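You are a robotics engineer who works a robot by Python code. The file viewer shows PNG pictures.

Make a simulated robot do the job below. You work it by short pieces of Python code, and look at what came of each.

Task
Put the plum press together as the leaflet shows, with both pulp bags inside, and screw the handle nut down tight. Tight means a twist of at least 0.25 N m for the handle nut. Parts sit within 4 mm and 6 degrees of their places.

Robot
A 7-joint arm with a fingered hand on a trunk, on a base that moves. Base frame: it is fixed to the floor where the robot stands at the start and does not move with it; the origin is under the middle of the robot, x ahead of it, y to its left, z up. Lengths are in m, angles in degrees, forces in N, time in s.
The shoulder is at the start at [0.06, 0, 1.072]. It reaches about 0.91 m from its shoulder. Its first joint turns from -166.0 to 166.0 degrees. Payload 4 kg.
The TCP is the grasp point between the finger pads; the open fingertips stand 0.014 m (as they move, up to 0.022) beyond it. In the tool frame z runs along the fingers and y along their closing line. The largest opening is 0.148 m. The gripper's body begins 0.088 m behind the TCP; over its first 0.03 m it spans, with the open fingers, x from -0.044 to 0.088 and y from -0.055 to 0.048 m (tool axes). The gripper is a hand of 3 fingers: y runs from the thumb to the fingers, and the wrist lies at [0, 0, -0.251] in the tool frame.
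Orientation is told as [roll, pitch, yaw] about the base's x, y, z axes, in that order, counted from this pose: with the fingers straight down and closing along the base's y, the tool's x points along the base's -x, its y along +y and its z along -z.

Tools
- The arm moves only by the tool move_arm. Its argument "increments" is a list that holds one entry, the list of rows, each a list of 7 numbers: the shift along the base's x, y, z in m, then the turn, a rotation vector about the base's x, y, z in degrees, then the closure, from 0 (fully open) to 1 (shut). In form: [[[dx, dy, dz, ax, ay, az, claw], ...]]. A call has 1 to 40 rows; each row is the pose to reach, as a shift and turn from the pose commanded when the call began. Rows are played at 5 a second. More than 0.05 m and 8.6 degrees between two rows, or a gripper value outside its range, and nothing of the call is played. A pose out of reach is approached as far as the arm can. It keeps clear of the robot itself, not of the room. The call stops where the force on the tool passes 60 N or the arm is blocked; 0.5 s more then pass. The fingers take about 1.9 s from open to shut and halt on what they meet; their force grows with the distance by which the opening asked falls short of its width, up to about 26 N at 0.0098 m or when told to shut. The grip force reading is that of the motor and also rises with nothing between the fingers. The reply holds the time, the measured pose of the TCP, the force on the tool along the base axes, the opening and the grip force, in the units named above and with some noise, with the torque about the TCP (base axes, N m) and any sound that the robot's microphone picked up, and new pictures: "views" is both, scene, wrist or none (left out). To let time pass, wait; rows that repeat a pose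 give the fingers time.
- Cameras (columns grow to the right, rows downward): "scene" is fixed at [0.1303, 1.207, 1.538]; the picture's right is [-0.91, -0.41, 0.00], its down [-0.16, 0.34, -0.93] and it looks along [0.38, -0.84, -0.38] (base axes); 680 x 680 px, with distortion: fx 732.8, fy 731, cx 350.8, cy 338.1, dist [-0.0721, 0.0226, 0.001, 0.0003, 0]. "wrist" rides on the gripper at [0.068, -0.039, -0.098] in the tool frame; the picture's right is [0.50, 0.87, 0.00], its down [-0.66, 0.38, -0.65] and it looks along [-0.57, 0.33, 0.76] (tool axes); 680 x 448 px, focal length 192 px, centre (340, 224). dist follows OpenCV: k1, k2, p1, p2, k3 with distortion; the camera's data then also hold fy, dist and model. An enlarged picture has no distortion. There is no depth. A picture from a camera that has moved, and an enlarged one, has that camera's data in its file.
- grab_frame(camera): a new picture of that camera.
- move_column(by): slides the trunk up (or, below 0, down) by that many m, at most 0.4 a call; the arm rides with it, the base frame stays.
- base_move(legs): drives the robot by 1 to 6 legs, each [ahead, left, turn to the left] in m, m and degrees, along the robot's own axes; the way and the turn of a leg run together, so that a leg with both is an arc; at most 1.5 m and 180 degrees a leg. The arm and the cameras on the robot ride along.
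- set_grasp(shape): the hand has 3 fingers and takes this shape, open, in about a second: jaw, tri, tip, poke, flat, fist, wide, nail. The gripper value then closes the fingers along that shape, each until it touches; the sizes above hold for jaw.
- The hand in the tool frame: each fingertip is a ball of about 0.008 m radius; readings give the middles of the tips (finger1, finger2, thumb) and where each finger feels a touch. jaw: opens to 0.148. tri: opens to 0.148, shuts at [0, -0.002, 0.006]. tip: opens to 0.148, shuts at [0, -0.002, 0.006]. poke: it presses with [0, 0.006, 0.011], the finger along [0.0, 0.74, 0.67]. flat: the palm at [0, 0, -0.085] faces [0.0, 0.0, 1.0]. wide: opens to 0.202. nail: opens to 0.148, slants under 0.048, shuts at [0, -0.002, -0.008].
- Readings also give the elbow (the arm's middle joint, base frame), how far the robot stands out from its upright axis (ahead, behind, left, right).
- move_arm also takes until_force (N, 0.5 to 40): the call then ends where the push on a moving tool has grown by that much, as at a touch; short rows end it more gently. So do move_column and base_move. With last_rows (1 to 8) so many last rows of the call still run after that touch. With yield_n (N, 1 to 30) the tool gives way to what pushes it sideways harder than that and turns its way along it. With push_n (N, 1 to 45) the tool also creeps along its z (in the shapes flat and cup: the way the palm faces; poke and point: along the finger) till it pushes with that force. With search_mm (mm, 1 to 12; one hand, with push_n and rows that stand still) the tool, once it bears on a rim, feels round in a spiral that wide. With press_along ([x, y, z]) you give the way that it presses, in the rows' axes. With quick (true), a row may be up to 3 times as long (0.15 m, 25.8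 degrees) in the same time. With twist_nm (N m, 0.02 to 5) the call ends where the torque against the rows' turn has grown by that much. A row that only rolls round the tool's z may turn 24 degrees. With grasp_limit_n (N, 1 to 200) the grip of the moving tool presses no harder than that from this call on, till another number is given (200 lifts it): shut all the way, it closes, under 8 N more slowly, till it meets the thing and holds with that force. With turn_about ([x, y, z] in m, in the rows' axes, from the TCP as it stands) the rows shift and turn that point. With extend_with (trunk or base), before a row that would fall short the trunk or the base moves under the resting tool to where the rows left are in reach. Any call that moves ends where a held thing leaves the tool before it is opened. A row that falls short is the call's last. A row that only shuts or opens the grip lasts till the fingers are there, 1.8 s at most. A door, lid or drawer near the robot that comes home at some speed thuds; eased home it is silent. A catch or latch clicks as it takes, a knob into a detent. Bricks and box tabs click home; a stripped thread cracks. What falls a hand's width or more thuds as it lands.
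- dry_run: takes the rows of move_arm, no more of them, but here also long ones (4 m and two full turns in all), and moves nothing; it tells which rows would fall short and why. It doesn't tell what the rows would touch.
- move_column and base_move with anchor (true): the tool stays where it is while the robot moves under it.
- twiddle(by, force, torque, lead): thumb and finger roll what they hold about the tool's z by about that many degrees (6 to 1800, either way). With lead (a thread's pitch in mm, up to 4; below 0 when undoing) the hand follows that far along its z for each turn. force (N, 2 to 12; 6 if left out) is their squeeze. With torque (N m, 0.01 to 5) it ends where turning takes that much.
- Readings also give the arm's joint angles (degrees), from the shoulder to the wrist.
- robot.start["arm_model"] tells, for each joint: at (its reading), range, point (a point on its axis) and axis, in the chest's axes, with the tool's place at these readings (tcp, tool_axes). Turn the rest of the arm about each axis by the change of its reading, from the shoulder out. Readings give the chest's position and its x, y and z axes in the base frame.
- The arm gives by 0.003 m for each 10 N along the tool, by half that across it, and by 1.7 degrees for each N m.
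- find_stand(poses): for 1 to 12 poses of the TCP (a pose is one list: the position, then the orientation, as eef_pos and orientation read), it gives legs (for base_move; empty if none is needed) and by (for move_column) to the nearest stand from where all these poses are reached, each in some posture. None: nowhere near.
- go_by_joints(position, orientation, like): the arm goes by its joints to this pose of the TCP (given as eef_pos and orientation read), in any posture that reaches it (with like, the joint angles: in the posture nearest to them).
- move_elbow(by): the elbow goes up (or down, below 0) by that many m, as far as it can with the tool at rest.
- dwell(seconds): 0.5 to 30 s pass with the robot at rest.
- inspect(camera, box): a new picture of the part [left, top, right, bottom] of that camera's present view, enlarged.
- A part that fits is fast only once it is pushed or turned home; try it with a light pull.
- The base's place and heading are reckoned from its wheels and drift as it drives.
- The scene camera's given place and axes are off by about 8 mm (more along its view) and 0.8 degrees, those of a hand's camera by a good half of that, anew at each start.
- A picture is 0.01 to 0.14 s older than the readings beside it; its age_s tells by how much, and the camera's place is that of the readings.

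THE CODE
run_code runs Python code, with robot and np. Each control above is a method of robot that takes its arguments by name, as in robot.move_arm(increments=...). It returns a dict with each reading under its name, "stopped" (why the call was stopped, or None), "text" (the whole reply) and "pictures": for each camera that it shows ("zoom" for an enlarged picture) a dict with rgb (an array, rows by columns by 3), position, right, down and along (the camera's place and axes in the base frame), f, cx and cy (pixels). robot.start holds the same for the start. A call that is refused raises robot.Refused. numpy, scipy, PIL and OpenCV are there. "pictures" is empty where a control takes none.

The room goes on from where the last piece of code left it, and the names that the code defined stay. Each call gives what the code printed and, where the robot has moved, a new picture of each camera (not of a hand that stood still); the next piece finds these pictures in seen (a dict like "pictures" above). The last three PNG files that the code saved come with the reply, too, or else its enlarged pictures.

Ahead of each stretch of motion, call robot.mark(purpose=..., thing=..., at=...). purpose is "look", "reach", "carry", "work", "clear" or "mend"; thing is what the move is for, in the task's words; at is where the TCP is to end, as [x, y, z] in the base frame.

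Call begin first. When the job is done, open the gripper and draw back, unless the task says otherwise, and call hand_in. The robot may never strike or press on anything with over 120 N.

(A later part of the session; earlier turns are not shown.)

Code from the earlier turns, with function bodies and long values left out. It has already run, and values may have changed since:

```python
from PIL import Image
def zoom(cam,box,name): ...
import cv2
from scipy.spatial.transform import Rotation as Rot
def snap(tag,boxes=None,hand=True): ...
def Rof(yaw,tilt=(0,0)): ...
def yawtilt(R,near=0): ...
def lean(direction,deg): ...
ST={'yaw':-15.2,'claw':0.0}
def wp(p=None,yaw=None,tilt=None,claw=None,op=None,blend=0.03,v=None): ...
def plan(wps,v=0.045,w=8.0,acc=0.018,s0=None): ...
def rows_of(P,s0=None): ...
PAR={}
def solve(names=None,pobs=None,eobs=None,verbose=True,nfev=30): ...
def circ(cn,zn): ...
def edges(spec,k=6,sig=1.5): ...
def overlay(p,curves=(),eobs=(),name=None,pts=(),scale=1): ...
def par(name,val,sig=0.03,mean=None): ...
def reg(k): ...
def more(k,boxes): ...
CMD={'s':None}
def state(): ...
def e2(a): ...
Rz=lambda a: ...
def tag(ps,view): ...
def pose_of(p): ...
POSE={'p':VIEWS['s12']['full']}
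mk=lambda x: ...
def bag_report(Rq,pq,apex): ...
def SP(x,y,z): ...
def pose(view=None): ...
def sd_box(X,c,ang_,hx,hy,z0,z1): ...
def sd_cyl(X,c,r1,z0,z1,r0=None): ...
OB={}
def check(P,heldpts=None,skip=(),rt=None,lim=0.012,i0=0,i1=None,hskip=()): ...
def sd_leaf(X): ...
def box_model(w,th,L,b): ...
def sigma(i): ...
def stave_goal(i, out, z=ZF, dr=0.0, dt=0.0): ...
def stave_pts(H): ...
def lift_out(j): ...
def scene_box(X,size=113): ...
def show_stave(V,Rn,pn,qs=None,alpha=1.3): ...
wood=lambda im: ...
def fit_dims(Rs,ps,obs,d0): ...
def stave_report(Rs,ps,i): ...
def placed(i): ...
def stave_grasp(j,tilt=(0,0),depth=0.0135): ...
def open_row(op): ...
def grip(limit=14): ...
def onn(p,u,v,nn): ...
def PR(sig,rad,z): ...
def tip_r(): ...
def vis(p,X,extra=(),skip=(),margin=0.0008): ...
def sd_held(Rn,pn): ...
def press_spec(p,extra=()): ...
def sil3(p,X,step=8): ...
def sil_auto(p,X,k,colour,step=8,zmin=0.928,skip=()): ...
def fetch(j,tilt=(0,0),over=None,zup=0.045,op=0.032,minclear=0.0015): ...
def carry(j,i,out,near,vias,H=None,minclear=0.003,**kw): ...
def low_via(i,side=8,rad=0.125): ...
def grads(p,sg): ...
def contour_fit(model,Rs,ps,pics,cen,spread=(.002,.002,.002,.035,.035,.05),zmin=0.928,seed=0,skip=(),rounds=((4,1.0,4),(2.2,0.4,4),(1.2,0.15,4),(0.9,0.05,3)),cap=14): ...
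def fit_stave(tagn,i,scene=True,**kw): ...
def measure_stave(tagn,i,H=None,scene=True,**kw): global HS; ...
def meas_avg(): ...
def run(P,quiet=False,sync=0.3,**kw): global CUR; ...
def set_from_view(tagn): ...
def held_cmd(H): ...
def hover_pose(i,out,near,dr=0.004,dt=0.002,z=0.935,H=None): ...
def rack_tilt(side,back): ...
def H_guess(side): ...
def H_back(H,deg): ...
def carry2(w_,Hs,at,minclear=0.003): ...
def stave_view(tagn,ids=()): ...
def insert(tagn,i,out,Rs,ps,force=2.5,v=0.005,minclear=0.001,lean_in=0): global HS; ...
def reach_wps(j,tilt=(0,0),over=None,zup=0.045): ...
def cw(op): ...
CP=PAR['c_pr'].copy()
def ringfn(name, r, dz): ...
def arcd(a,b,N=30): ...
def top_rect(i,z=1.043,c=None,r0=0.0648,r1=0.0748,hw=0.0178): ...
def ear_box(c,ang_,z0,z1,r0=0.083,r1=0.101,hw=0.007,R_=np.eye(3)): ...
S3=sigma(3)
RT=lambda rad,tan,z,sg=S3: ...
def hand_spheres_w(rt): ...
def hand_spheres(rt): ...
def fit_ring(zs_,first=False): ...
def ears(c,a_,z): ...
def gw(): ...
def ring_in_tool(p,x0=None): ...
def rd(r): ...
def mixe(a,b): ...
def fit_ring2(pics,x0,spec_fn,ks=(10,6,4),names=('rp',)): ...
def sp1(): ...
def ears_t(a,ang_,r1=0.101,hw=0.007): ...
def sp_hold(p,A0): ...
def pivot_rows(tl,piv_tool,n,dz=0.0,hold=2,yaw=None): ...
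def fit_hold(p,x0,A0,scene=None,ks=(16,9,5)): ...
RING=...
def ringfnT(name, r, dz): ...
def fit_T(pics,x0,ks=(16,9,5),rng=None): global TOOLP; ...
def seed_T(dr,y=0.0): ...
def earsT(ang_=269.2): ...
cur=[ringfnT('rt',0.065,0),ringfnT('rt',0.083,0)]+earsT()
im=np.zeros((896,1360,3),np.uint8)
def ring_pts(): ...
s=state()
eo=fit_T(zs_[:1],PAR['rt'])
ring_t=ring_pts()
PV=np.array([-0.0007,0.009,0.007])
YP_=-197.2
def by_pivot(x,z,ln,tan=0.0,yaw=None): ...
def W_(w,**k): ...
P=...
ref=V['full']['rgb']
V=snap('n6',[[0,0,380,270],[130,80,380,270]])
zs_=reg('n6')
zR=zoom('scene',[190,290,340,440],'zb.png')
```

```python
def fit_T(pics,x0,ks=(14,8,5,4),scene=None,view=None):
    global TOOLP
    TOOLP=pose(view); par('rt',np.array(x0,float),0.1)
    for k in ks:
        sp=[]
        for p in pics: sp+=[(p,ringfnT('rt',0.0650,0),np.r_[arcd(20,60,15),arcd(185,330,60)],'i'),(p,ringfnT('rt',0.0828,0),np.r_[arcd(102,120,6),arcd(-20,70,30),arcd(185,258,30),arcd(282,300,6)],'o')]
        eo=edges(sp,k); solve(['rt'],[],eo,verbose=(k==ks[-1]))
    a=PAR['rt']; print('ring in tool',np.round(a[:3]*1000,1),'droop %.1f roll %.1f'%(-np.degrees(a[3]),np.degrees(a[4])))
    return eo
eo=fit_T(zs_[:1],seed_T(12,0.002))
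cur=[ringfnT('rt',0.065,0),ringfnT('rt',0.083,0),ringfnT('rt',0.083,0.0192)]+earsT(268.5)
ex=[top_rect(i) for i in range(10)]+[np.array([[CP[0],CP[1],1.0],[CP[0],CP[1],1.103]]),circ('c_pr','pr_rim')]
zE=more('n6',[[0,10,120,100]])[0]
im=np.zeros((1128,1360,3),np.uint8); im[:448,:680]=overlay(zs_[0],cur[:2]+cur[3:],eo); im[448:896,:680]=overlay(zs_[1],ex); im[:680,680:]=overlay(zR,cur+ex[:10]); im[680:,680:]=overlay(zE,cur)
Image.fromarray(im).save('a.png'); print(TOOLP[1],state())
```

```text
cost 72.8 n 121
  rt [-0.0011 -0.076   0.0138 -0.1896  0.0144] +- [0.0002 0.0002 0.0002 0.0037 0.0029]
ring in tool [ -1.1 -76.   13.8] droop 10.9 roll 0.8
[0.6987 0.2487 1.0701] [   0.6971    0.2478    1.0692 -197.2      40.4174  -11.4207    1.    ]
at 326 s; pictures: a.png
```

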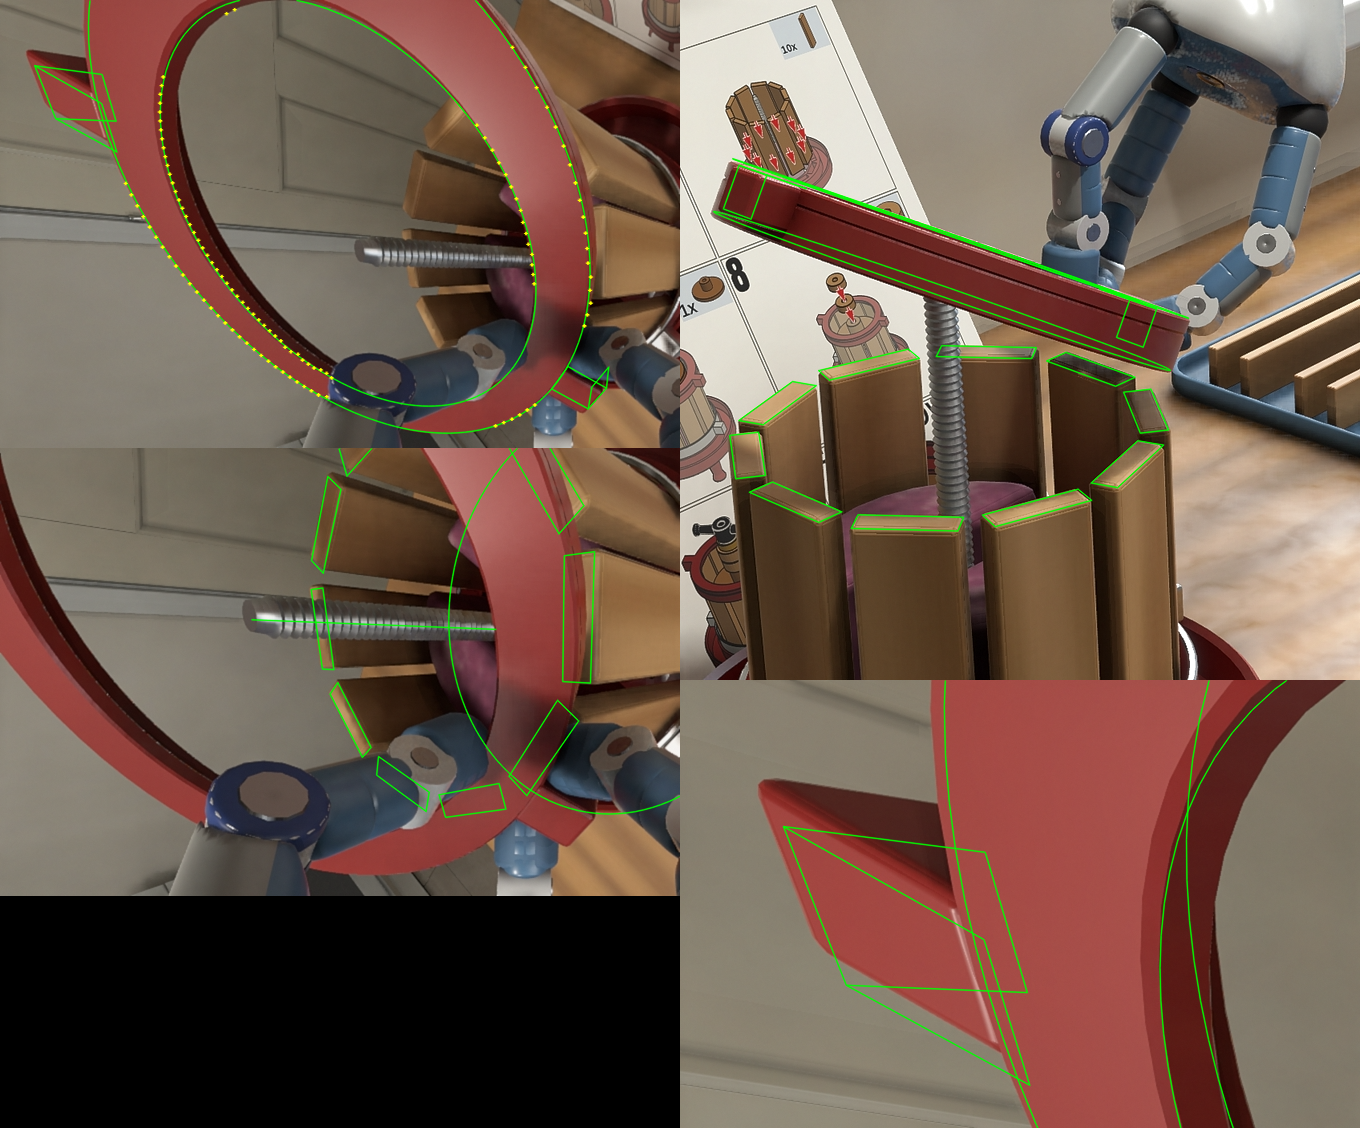

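```python
a=PAR['rt']; Rrt=Rot.from_rotvec([a[3],a[4],0]).as_matrix()@Rz(270.3)
PVr=a[:3]+Rrt@np.array([-0.0857,0,0.0105]); print('pivot in tool',PVr)
pw_=TOOLP[1]+TOOLP[0]@PVr; print('pivot now',(pw_[:2]-CP)@e2(S3),(pw_[:2]-CP)@e2(S3+90),pw_[2])
m=meas_avg(); yv,tv=yawtilt(TOOLP[0],ST['yaw']); print(m,yv,tv)
s=state(); err=(m[:3]*0.5+TOOLP[1]*0.5)-s[:3]; print('err',err)
YP_=-195.3
def piv_row(x,z,ln,pv,yaw):
    tl=lean(S3,ln); return np.r_[RT(x,0,z)-Rof(yaw,tl)@pv-err,yaw,tl,1.0]
lns=[41.5,40,37,31,23.5,16,9,4.5,3,3]
us=[0.3,0.7,1,1,1,1,1,1,1,1]
rows=[]
for ln,u in zip(lns,us):
    pv=PVr-np.array([0,0.001,0])*(42-ln)/39
    q=piv_row(0.0842,1.0555,ln,pv,YP_); q0=s.copy(); q0[4:6]=lean(S3,ln); q0[:3]=s[:3]+Rof(s[3],s[4:6])@pv-Rof(s[3],q0[4:6])@pv
    rows.append(q0+(q-q0)*u)
P=np.array(rows); print(np.round(P,4))
check(P,rt=0.016,lim=0.02); print(robot.dry_run(increments=[rows_of(P)])['text'][:30])
```

```text
pivot in tool [-0.0015  0.0101  0.008 ]
pivot now 0.0830845595610692 0.0003786165463531949 1.0574090613246785
[   0.6987    0.248     1.07   -197.6968   40.3016  -11.4286    1.    ] -197.69683686114527 [ 40.3016 -11.4286]
err [0.0016 0.0005 0.0008]
[[   0.6968    0.2478    1.0687 -196.63     39.9363  -11.2847    1.    ]
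 [   0.6964    0.2479    1.0679 -195.87     38.4928  -10.8768    1.    ]
 [   0.6963    0.2483    1.0671 -195.3      35.6058  -10.0611    1.    ]
 [   0.6966    0.2494    1.0666 -195.3      29.8319   -8.4295    1.    ]
 [   0.697     0.2507    1.0659 -195.3      22.6145   -6.3901    1.    ]
 [   0.6973    0.2519    1.065  -195.3      15.3971   -4.3507    1.    ]
 [   0.6976    0.2529    1.064  -195.3       8.6609   -2.4473    1.    ]
 [   0.6977    0.2534    1.0634 -195.3       4.3304   -1.2236    1.    ]
 [   0.6978    0.2536    1.0632 -195.3       2.887    -0.8158    1.    ]
 [   0.6978    0.2536    1.0632 -195.3       2.887    -0.8158    1.    ]]
10 rows; reach 0.5388 at 10.0; near: {'spindle': (np.float64(11.5), 9.0, 'h20'), 'pl2': (np.float64(15.0), 9.0, 'h8'), 'pl3': (np.float64(8.5), 9.0, 'h16'), 'pl4': (np.float64(14.7), 9.0, 'h0')}
every row is in reach
fingerti
at 326 s; pictures: scene, wrist
```

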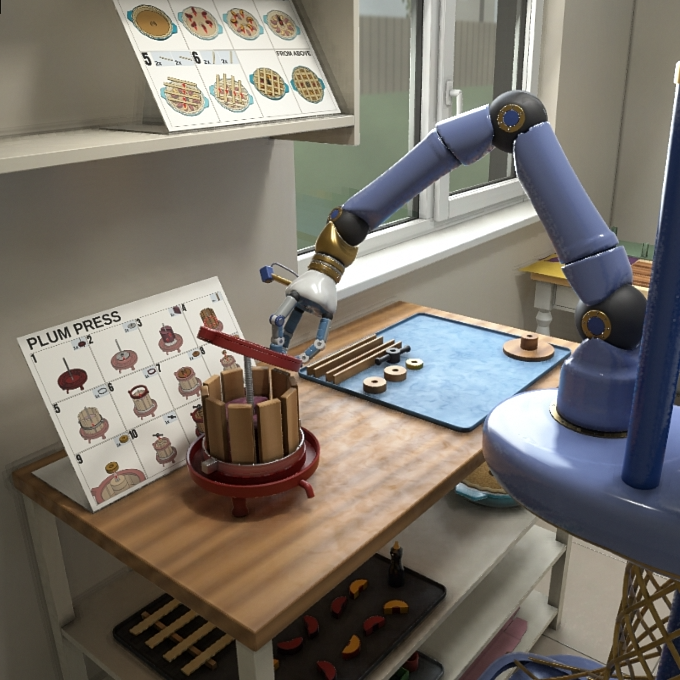

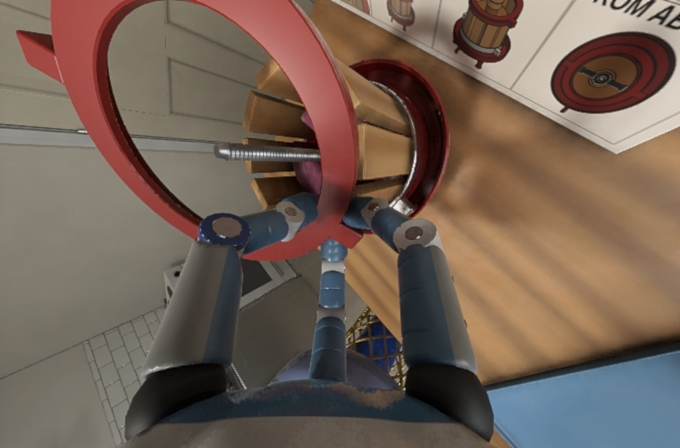

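```python
r=run(P,sync=0.0)
V=snap('n7',[[0,0,380,270],[130,80,400,280]]); zs_=reg('n7'); par('v_n7',np.zeros(6),1e-5)
zR=zoom('scene',[190,320,320,450],'zb.png'); tag([zR],'scene')
Image.fromarray(cv2.resize(zR['rgb'],None,fx=2,fy=2,interpolation=cv2.INTER_CUBIC)).save('zb.png')
Image.fromarray(POSE['p']['rgb']).resize((1360,896),Image.LANCZOS).save('w.png')
```

```text
t 328.8 p [0.6984, 0.255, 1.0644] yaw -195.3 tilt [ 3.2 -1. ] F [0.6, 0.7, -3.3] T [-0.07, 0.05, -0.01] op 0.0201 gf 25.7 q [-27.8, 31.3, 6.1, 84.6, -0.3, 62.4, 123.1] trunk 0.002
   tips [[0.0118, 0.0094, 0.0046], [-0.0143, 0.0093, 0.0051], [-0.0004, -0.0173, 0.0048]]
   > touch: [[0.0079, 0.0083, 0.0084], [-0.0095, 0.0096, 0.0064], [0.0003, -0.0128, 0.0034]]
   tcp [0.6985 0.2549 1.0641] meas-cmd [0.7 1.3 1. ] [ 0.1  0.4 -0.2]
at 329 s; pictures: scene, wrist, zb.png, w.png
```

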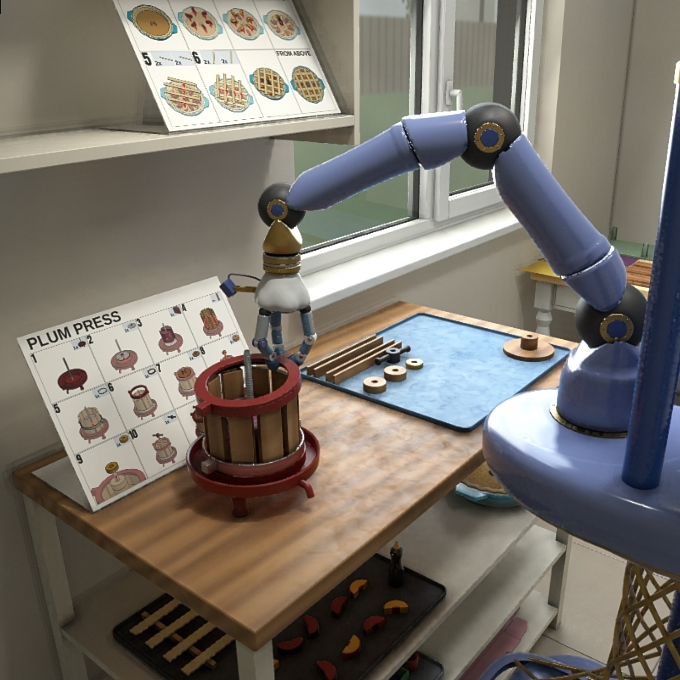

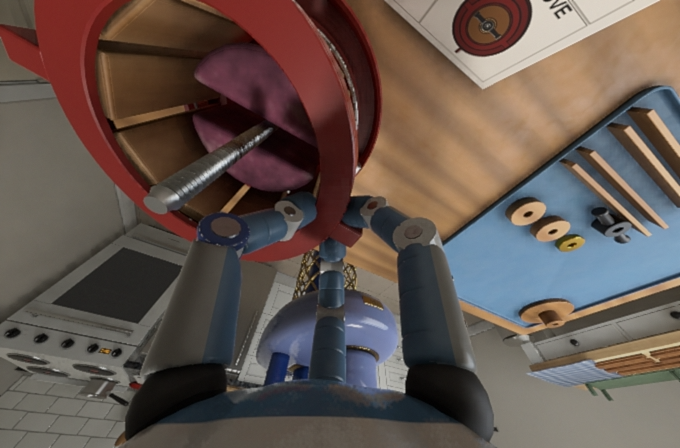

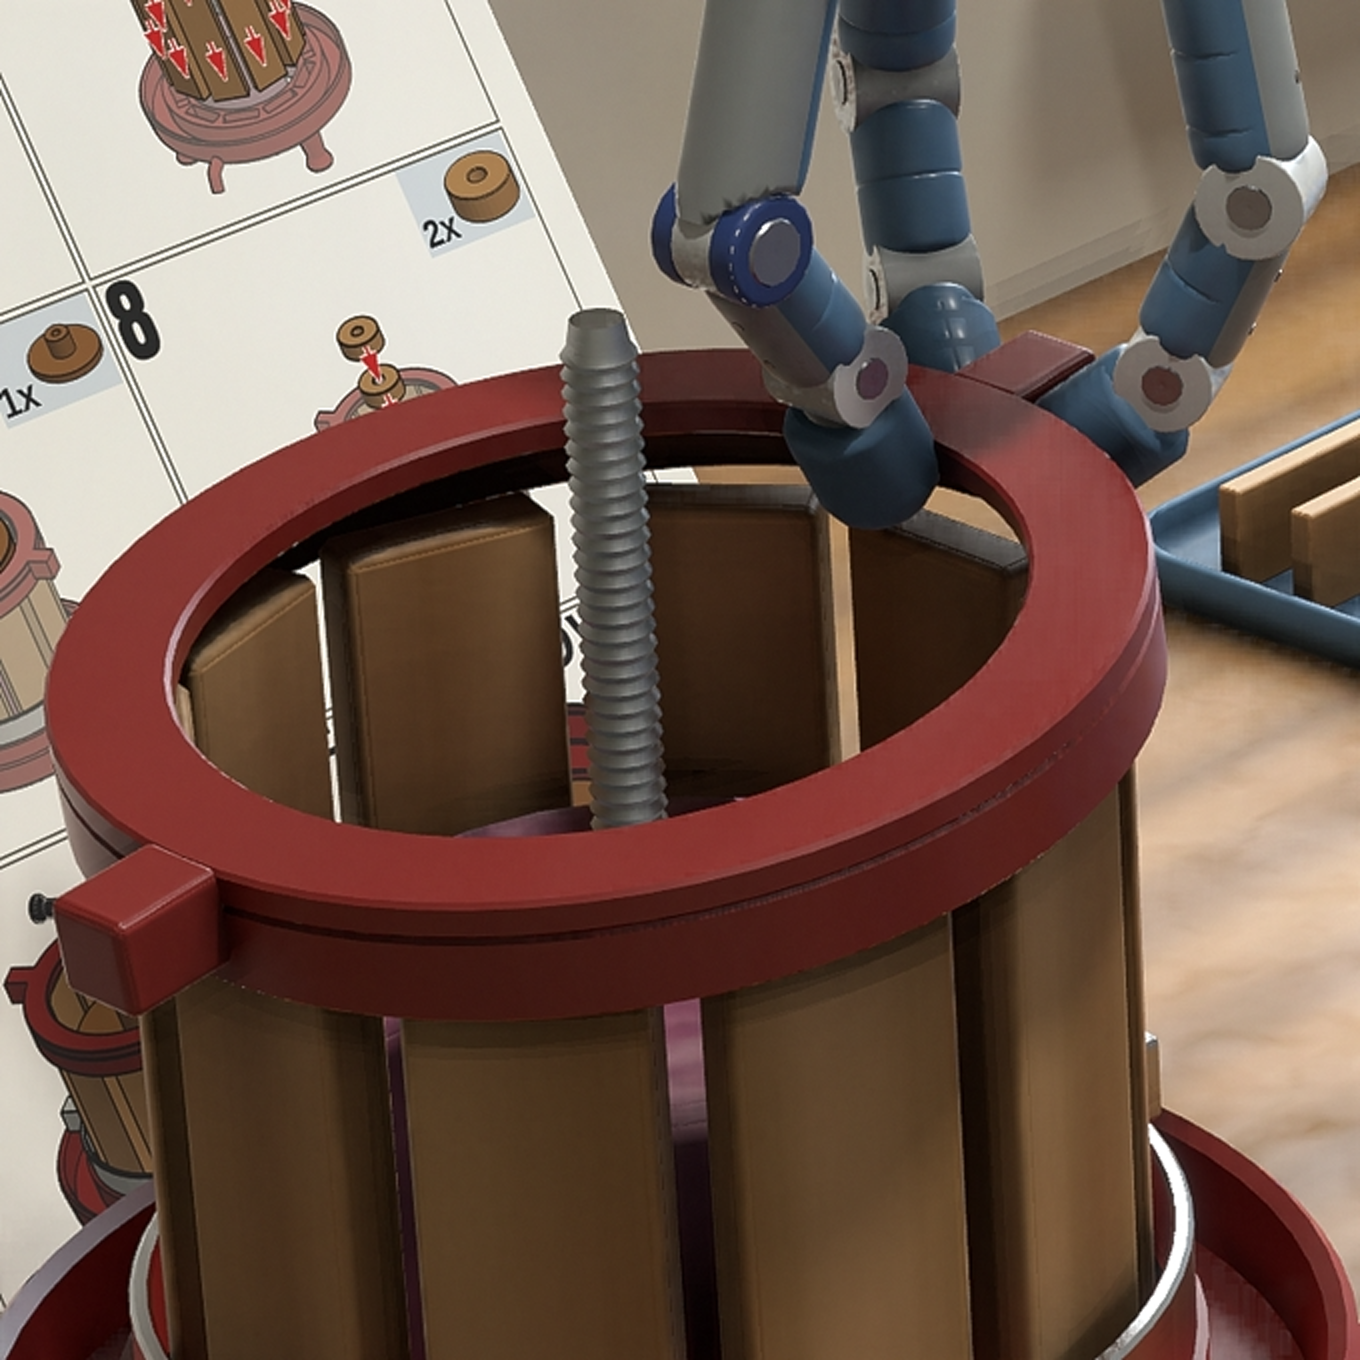

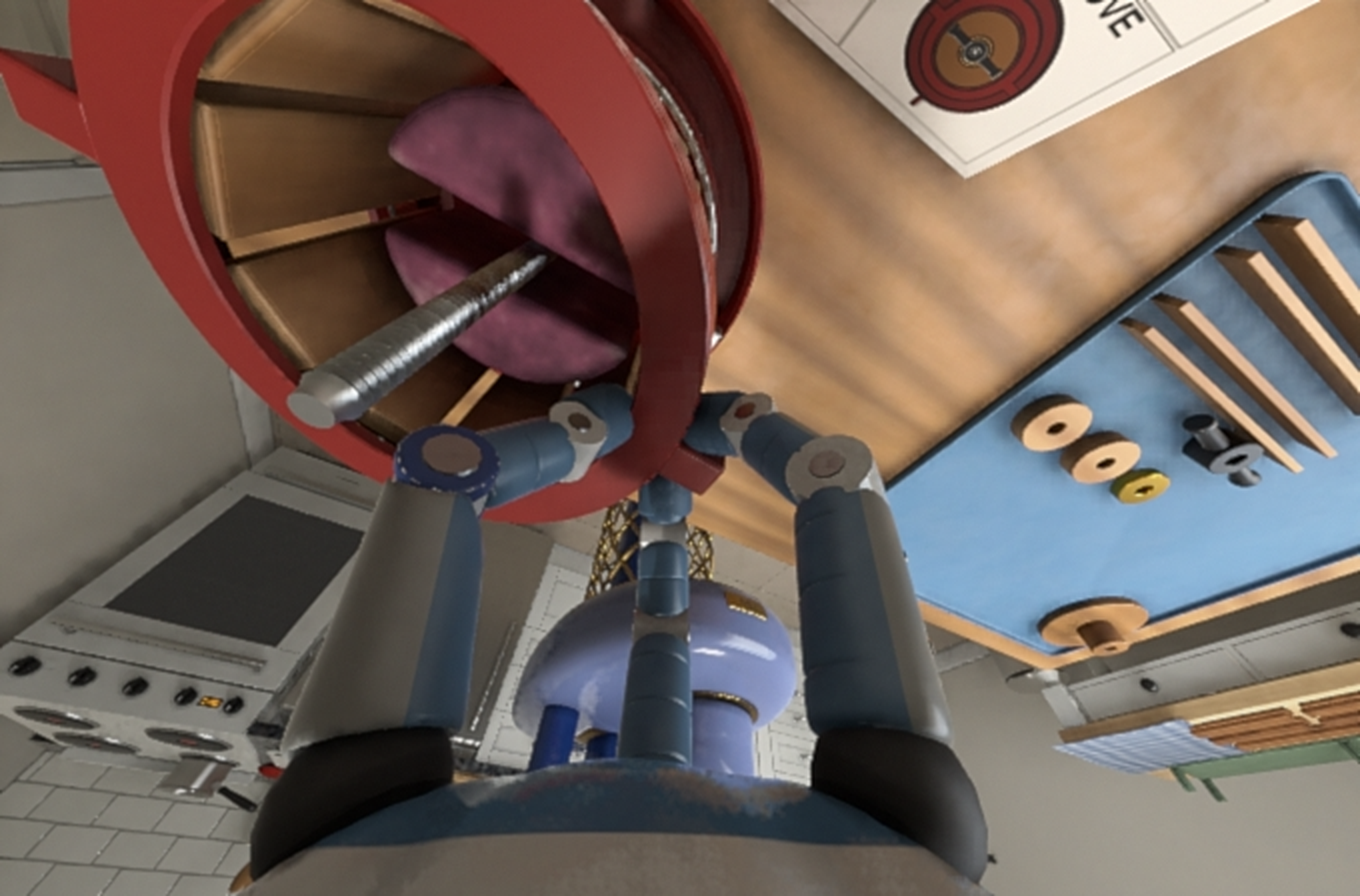

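```python
eo=fit_T(zs_[:1],seed_T(9.5,0.001))
a=PAR['rt']; cw_=TOOLP[1]+TOOLP[0]@a[:3]; nw=-TOOLP[0]@Rot.from_rotvec([a[3],a[4],0]).as_matrix()[:,2]
print('wrist: centre',(cw_[:2]-CP)@e2(S3),(cw_[:2]-CP)@e2(S3+90),cw_[2],'tilt',np.degrees(nw[:2]@e2(S3)),np.degrees(nw[:2]@e2(S3+90)))
par('rp',np.r_[cw_,-nw[1],nw[0]],0.02); PAR['rpd']=np.array([0.0650,0.0828]); par('v_n7',np.zeros(6),0.0006)
for k in (8,5):
    sp=[(zR,ringfn('rp',0.0828,0),np.r_[arcd(290,390,30),arcd(170,235,15)],'so'),(zR,ringfn('rp',0.0648,0),arcd(40,215,40),'si'),(zR,ringfn('rp',0.0828,-0.0192),arcd(95,185,25),'sb')]
    eo2=edges(sp,k)+edges([(zs_[0],ringfn('rp',0.065,0),np.r_[arcd(285,325,15),arcd(15,160,60)],'i'),(zs_[0],ringfn('rp',0.0828,0),np.r_[arcd(275,365,30),arcd(86,160,30)],'o')],k)
    solve(['rp'],[],eo2,verbose=(k==5))
a=PAR['rp']; print('both: centre',(a[:2]-CP)@e2(S3),(a[:2]-CP)@e2(S3+90),a[2],'tilt',np.degrees(np.array([a[4],-a[3]])@e2(S3)),np.degrees(np.array([a[4],-a[3]])@e2(S3+90)))
cur=[ringfn('rp',0.065,0),ringfn('rp',0.083,0)]+ears_t(a,74.2)
ex=[top_rect(i) for i in range(10)]
im=np.zeros((896,1360,3),np.uint8); im[:448,:680]=overlay(zs_[0],cur+ex,eo2); im[448:896,:680]=overlay(zs_[1],ex+[np.array([[CP[0],CP[1],1.0],[CP[0],CP[1],1.103]])]); im[:680,680:]=overlay(zR,cur+ex,eo2)
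Image.fromarray(im).save('a.png'); print(TOOLP[1],state())
```

```text
cost 81.4 n 124
  rt [ 0.0005 -0.0782  0.0117 -0.1765 -0.0122] +- [0.0001 0.0002 0.0002 0.0033 0.0029]
ring in tool [  0.5 -78.2  11.7] droop 10.1 roll -0.7
wrist: centre -0.0036786225122354553 0.0002481696021519845 1.0568575295551417 tilt -6.649895991207084 0.5578334428960873
cost 171.2 n 227
  rp [ 0.7189  0.3306  1.0567 -0.1075  0.0236] +- [0.0001 0.0001 0.0001 0.0012 0.001 ]
both: centre -0.003405218881606779 -0.0005841494907386229 1.0567485370407308 tilt -6.294022526758604 -0.3714483375783652
[0.6986 0.2548 1.0638] [   0.6978    0.2536    1.0632 -195.3       2.887    -0.8158    1.    ]
at 329 s; pictures: a.png
```

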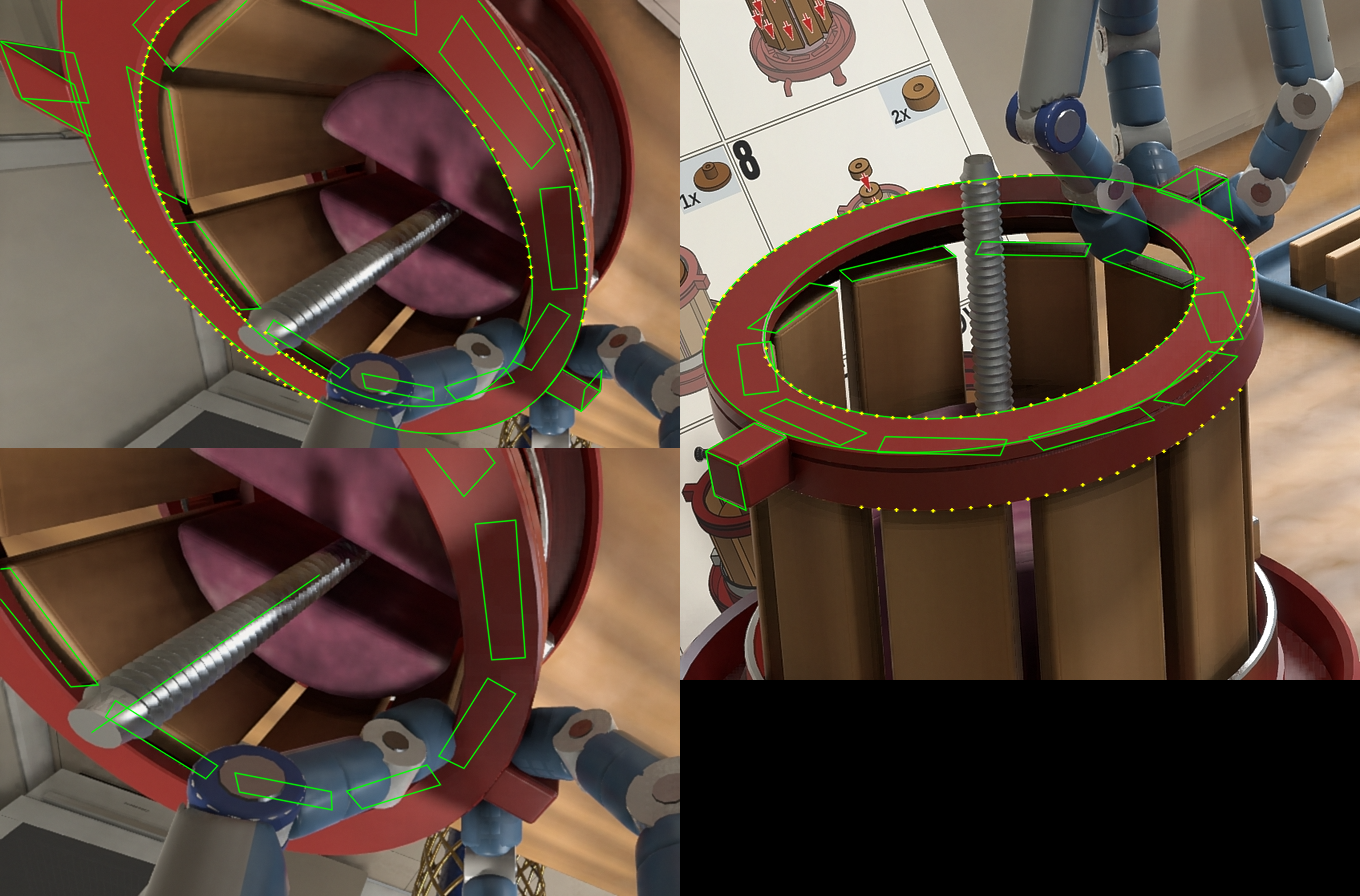

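```python
print(CMD['s'], S3)
z=zoom('scene',[190,320,320,450],'a.png')
```

```text
[   0.6978    0.2536    1.0632 -195.3       2.887    -0.8158    1.    ] 254.22140925207776
at 329 s; pictures: a.png
```

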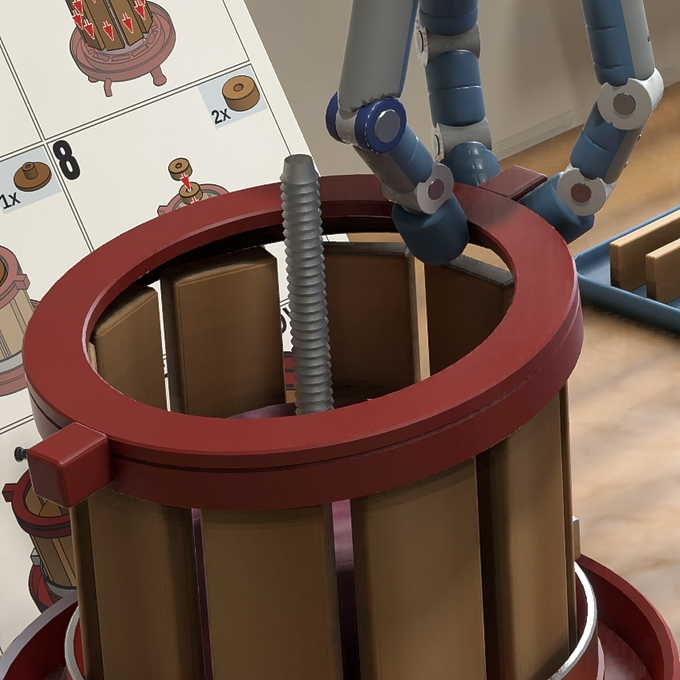

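```python
s=state(); p0=s[:3].copy()
pa=p0+np.r_[e2(S3)*0.0022,0]; pb=p0+np.r_[e2(S3)*0.0026,-0.011]
robot.mark(purpose='carry',thing='top ring',at=[float(x) for x in pb])
P=[]
for u in (0.5,1.0):
    q=s.copy(); q[:3]=p0+(pa-p0)*u; P.append(q)
for u in np.linspace(0,1,8)[1:]:
    q=s.copy(); q[:3]=pa+(pb-pa)*u; P.append(q)
P+= [P[-1]]*2
r=run(np.array(P),until_force=6)
print(rd(r))
z=zoom('scene',[190,320,320,450],'a.png')
```

```text
t 331.5 p [0.6996, 0.2514, 1.0522] yaw -195.4 tilt [ 2.8 -0.9] F [-0.3, 0.0, -2.8] T [0.02, 0.05, -0.06] op 0.0201 gf 25.6 q [-27.9, 32.0, 5.7, 85.5, -0.7, 61.0, 123.2] trunk 0.002
   tips [[0.0121, 0.0084, 0.0049], [-0.0128, 0.0089, 0.005], [-0.0004, -0.0173, 0.0048]]
   > mean force: [0.21, 0.28, -2.38]
   > touch: [[0.0097, 0.0069, 0.0069], [-0.0089, 0.0082, 0.006], [-0.0001, -0.0131, 0.0041]]
   tcp [0.6988 0.2522 1.053 ] meas-cmd [1.7 1.  0.9] [-0.1 -0.1  0.2]
{'z': 1.0522, 'F': ['[0.21, 0.28, -2.38]'], 'T': [0.02, 0.05, -0.06], 'touch': ['[[0.0097, 0.0069, 0.0069], [-0.0089, 0.0082, 0.006], [-0.0001, -0.0131, 0.0041]]'], 'tips': [[0.0121, 0.0084, 0.0049], [-0.0128, 0.0089, 0.005], [-0.0004, -0.0173, 0.0048]], 'op': 0.0201, 'gf': 25.6, 'st': None}
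at 332 s; pictures: scene, wrist, a.png
```

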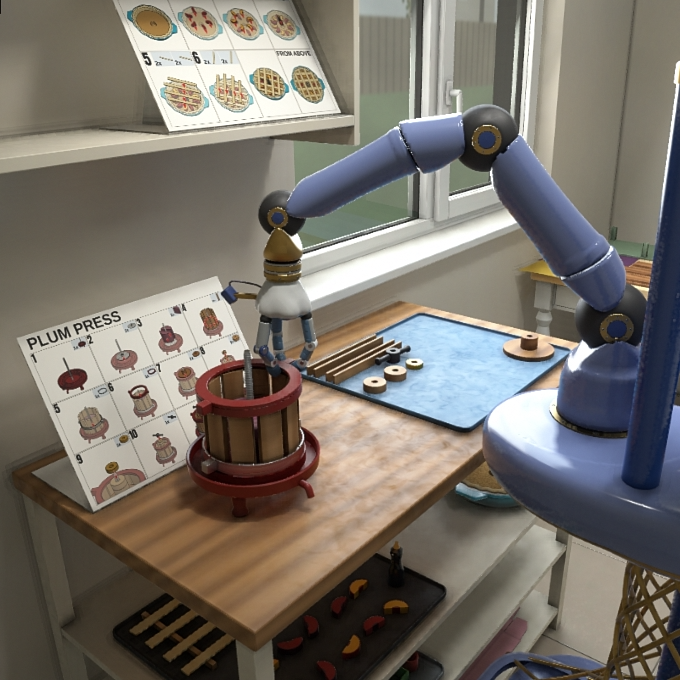

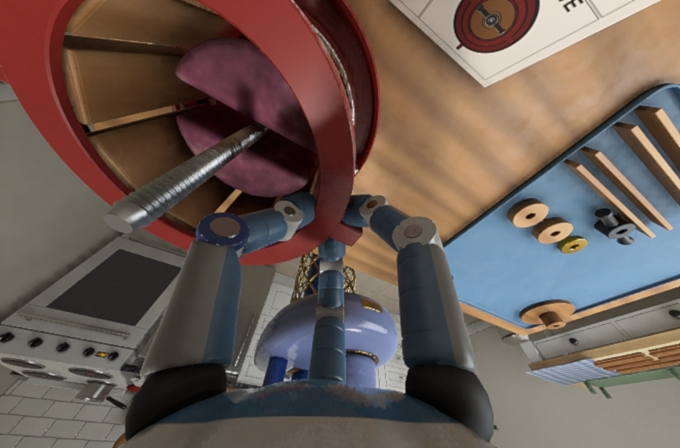

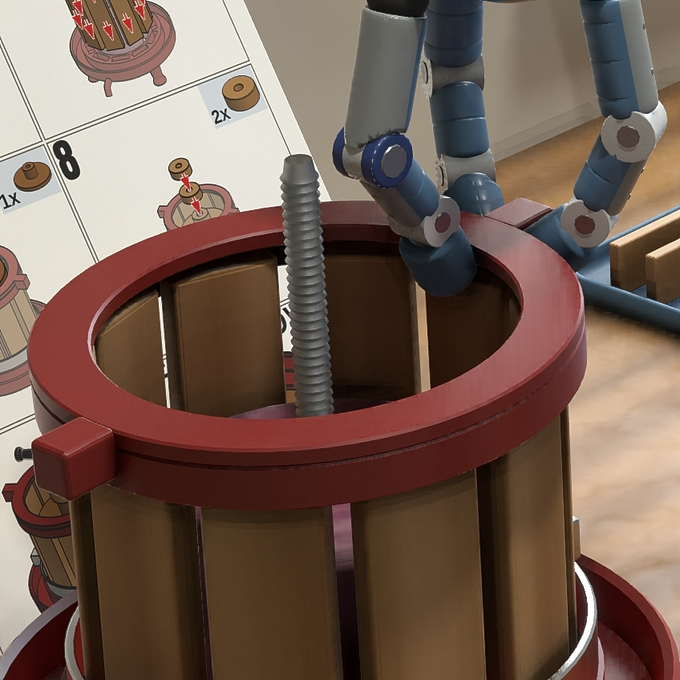

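```python
s=state(); p0=s[:3].copy(); pb=p0+np.r_[0,0,-0.008]
robot.mark(purpose='carry',thing='top ring',at=[float(x) for x in pb])
P=[]
for u in np.linspace(0,1,7)[1:]:
    q=s.copy(); q[:3]=p0+(pb-p0)*u; P.append(q)
P+= [P[-1]]*2
r=run(np.array(P),until_force=5)
print(rd(r))
z=zoom('scene',[190,320,320,450],'a.png')
```

```text
t 333.6 p [0.6976, 0.25, 1.047] yaw -195.4 tilt [ 2.8 -0.8] F [-0.1, 0.5, 0.3] T [-0.01, 0.01, -0.06] op 0.0204 gf 26.0 q [-28.0, 32.3, 5.6, 86.0, -0.7, 60.3, 123.2] trunk 0.002
   tips [[0.0116, 0.007, 0.0037], [-0.0137, 0.0072, 0.0046], [-0.0004, -0.0173, 0.0048]]
   > mean force: [0.63, 0.2, 1.7]
   > touch: [[0.0098, 0.0064, 0.0056], [-0.0099, 0.0069, 0.0046], [-0.0004, -0.0148, 0.0035]]
   > stopped in row 8: the force on the tool changed by as much as was asked; the commanded pose now lies on the row's line, as far along as the tool got
   tcp [0.6973 0.2509 1.047 ] meas-cmd [ 0.2 -0.2 -0. ] [-0.1 -0.3  0.1]
{'z': 1.047, 'F': ['[0.63, 0.2, 1.7]'], 'T': [-0.01, 0.01, -0.06], 'touch': ['[[0.0098, 0.0064, 0.0056], [-0.0099, 0.0069, 0.0046], [-0.0004, -0.0148, 0.0035]]'], 'tips': [[0.0116, 0.007, 0.0037], [-0.0137, 0.0072, 0.0046], [-0.0004, -0.0173, 0.0048]], 'op': 0.0204, 'gf': 26.0, 'st': "stopped in row 8: the force on the tool changed by as much as was asked; the commanded pose now lies on the row's line, as far along as the tool got"}
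at 334 s; pictures: scene, wrist, a.png
```

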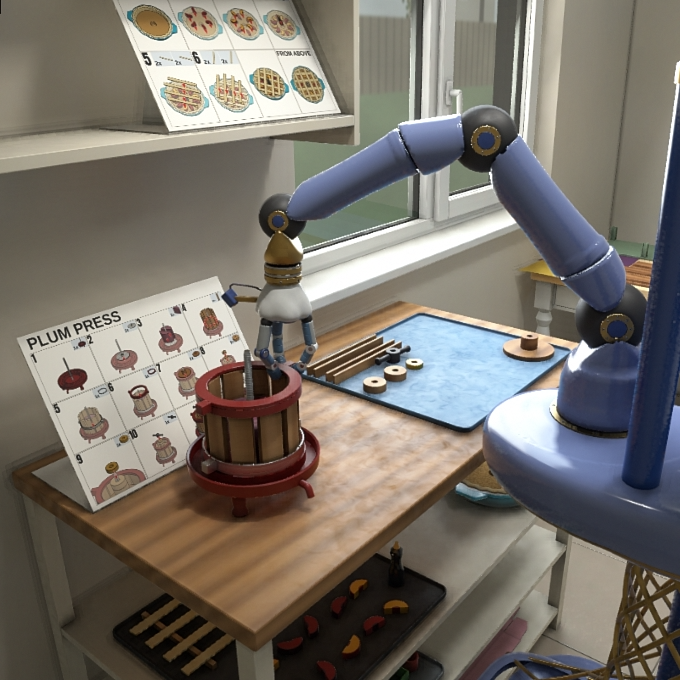

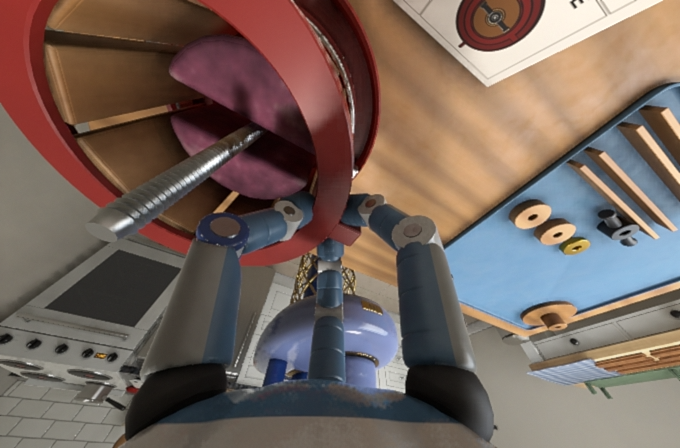

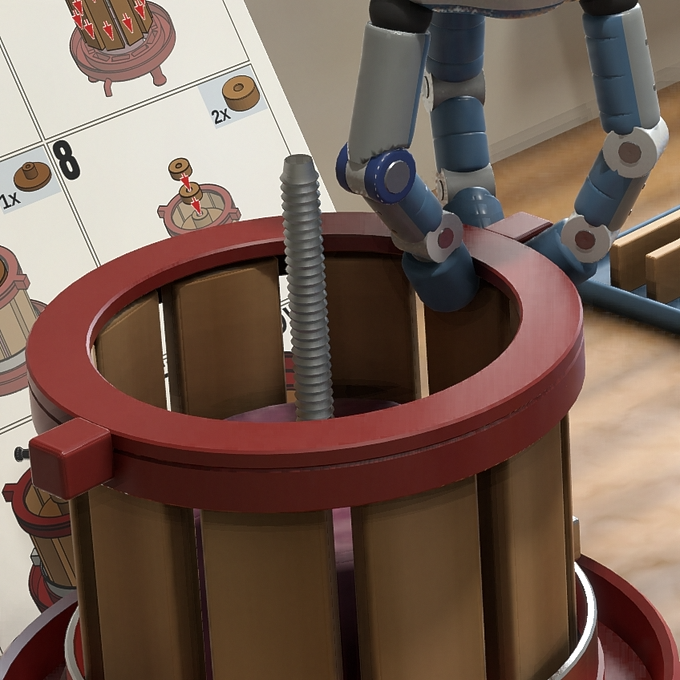

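```python
robot.mark(purpose='clear',thing='top ring',at=[float(x) for x in state()[:3]])
r=open_row(0.04); print(rd(r))
z=zoom('scene',[190,320,320,450],'a.png')
print(OB.keys()); print(list(PAR.keys()))
```

```text
{'z': 1.0468, 'F': ['[0.14, 0.23, -0.46]'], 'T': [-0.01, -0.02, 0.01], 'touch': [], 'tips': [[0.0245, 0.0148, 0.0063], [-0.0241, 0.014, 0.0059], [-0.0001, -0.0286, 0.0066]], 'op': 0.0404, 'gf': 0.1, 'st': None}
dict_keys(['spindle', 'bags', 'base', 'tray', 'shelf', 'sill', 'torso', 'rail2', 'rail7', 'nut', 'blockA', 'blockB', 'washer', 'leaflet', 'pl1', 'pl2', 'pl3', 'pl4', 'pl5', 'pl6', 'pl7', 'pl8', 'pl9', 'pl0', 'hoop', 'plate'])
['scene', 'wrist', 'old', 'v_s0', 'v_s1', 'v_s2', 'washer', 'blockA', 'blockB', 'nut', 'hub', 'sfl', 'sfr', 'sbr', 'sbl', 'c_str', 'str_disc', 'str_hub', 'str_hole', 'c_hoop', 'hoop_o', 'hoop_i', 'c_pr', 'pr_ro', 'pr_ri', 'pr_rim', 'sp_z', 'v_s3', 'v_s4', 'slot', 'hub4', 'v_s5', 'v_s6', 'tmp', 'v_s7', 'v_s8', 'v_s9', 'v_s10', 'v_s11', 'v_s12', 'v_s13', 'v_s14', 'v_s15', 'v_s16', 'v_s17', 'v_s18', 'v_s19', 'v_s20', 'v_s21', 'v_a0', 'v_g0', 'v_h0', 'v_i0', 'v_h1', 'v_h2', 'v_h3', 'v_h4', 'v_g5', 'v_h5', 'v_h6', 'v_h7', 'v_h8', 'v_h9', 'c_ring', 'ring_o', 'ring_i', 'v_k0', 'v_k1', 'v_k2', 'hp', 'hpd', 'v_k3', 'v_k4', 'v_k5', 'hq', 'v_k6', 'v_k7', 'v_m0', 'v_m1', 'v_m2', 'rp', 'rpd', 'v_m3', 'c_pl', 'pl_top', 'pl_hole', 'pl_disc', 'pl_hb', 'v_m4', 'v_tmpv', 'v_m5', 'v_m6', 'v_m7', 'v_m8', 'v_n0', 'v_n1', 'v_n2', 'v_n3', 'v_n4', 'rt', 'v_n5', 'v_n6', 'v_n7']
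at 335 s; pictures: scene, wrist, a.png
```

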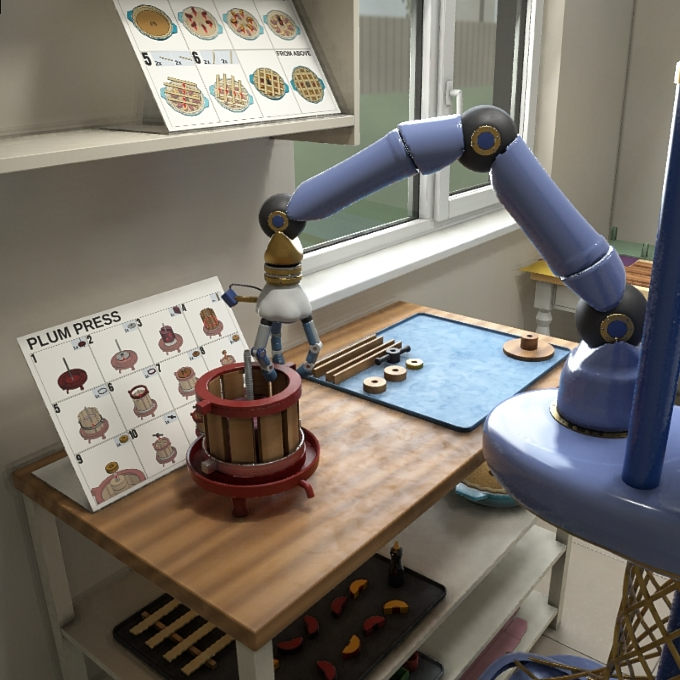

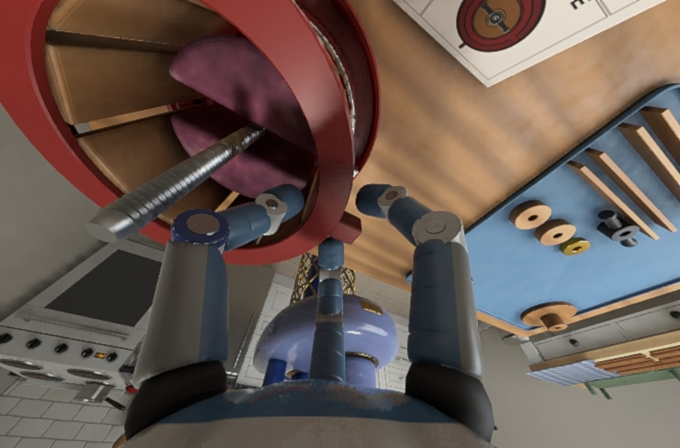

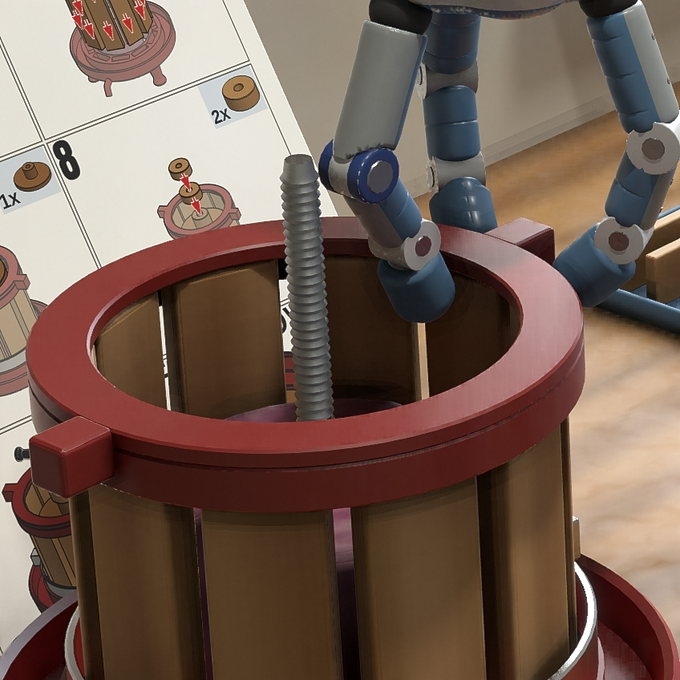

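```python
print(PAR['rp'],PAR['rpd'],PAR['ring_o'],PAR['ring_i'])
zs=zoom('scene',[190,340,320,470],'a.png'); tag([zs],'scene')
V=snap('o0',[[0,0,380,300]]); reg('o0')
par('rs',np.r_[CP,1.0484,0,0],[0.01,0.01,0.01,0.1,0.1])
fi=ringfn('rs',0.064,0); fo=ringfn('rs',0.083,0); fb=ringfn('rs',0.083,-0.019)
overlay(zs,[fi,fo,fb],name='a.png'); overlay(V['z'][0],[fi,fo],name='b.png')
```

```text
[ 0.7189  0.3306  1.0567 -0.1075  0.0236] [0.065  0.0828] [0.8813 0.0831] [0.8803 0.0651]
at 335 s; pictures: a.png, b.png
```

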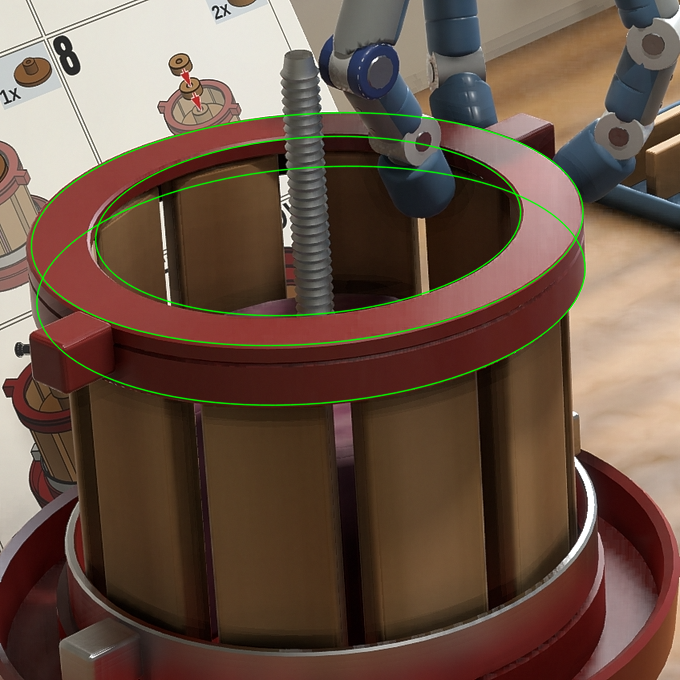

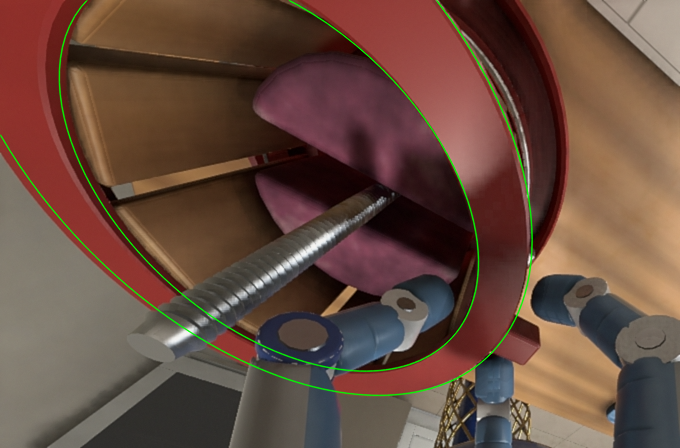

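```python
par('rs',np.r_[CP,1.0484,0,0],[0.01,0.01,0.01,0.1,0.1])
fi=ringfn('rs',0.065,0); fo=ringfn('rs',0.0828,0); fb=ringfn('rs',0.0828,-0.019)
zw=V['z'][0]
for k in (7,4):
    E=edges([(zs,fi,arcd(20,200,40),'i'),(zs,fo,arcd(270,375,24),'o'),(zs,fb,arcd(95,200,24),'b'),(zs,fi,arcd(330,375,10),'i2')],k=k)
    solve(['rs'],[],E)
print('off',(PAR['rs'][:2]-CP)*1000,'tilt',np.degrees(PAR['rs'][3:]))
def stave_edges(i,r,hw=0.0178,z0=0.95,z1=1.043):
    sg=sigma(i); return [np.array([np.r_[CP+e2(sg)*r+e2(sg+90)*b,z] for z in (z0,z1)]) for b in (-hw,hw)]
cs=[]
for i in (1,2,3,4,5,6): cs+=stave_edges(i,0.0643,z0=1.0)
for i in (7,8,9,0): cs+=stave_edges(i,0.0755,z1=1.029)
overlay(zs,cs,E,name='a.png',scale=1.4)
cs=[]
for i in range(10): cs+=stave_edges(i,0.0643,z0=0.99)+[top_rect(i)[3:5]]
overlay(zw,cs,name='b.png',scale=1.4)
```

```text
cost 65.1 n 101
  rs [ 0.7154  0.3324  1.0512 -0.0043  0.002 ] +- [0.0011 0.0017 0.001  0.0018 0.002 ]
cost 51.0 n 101
  rs [ 0.7145  0.334   1.0521 -0.0034  0.0029] +- [0.0011 0.0016 0.001  0.0017 0.002 ]
off [-4.0519  6.8566] tilt [-0.1947  0.1661]
at 335 s; pictures: a.png, b.png
```

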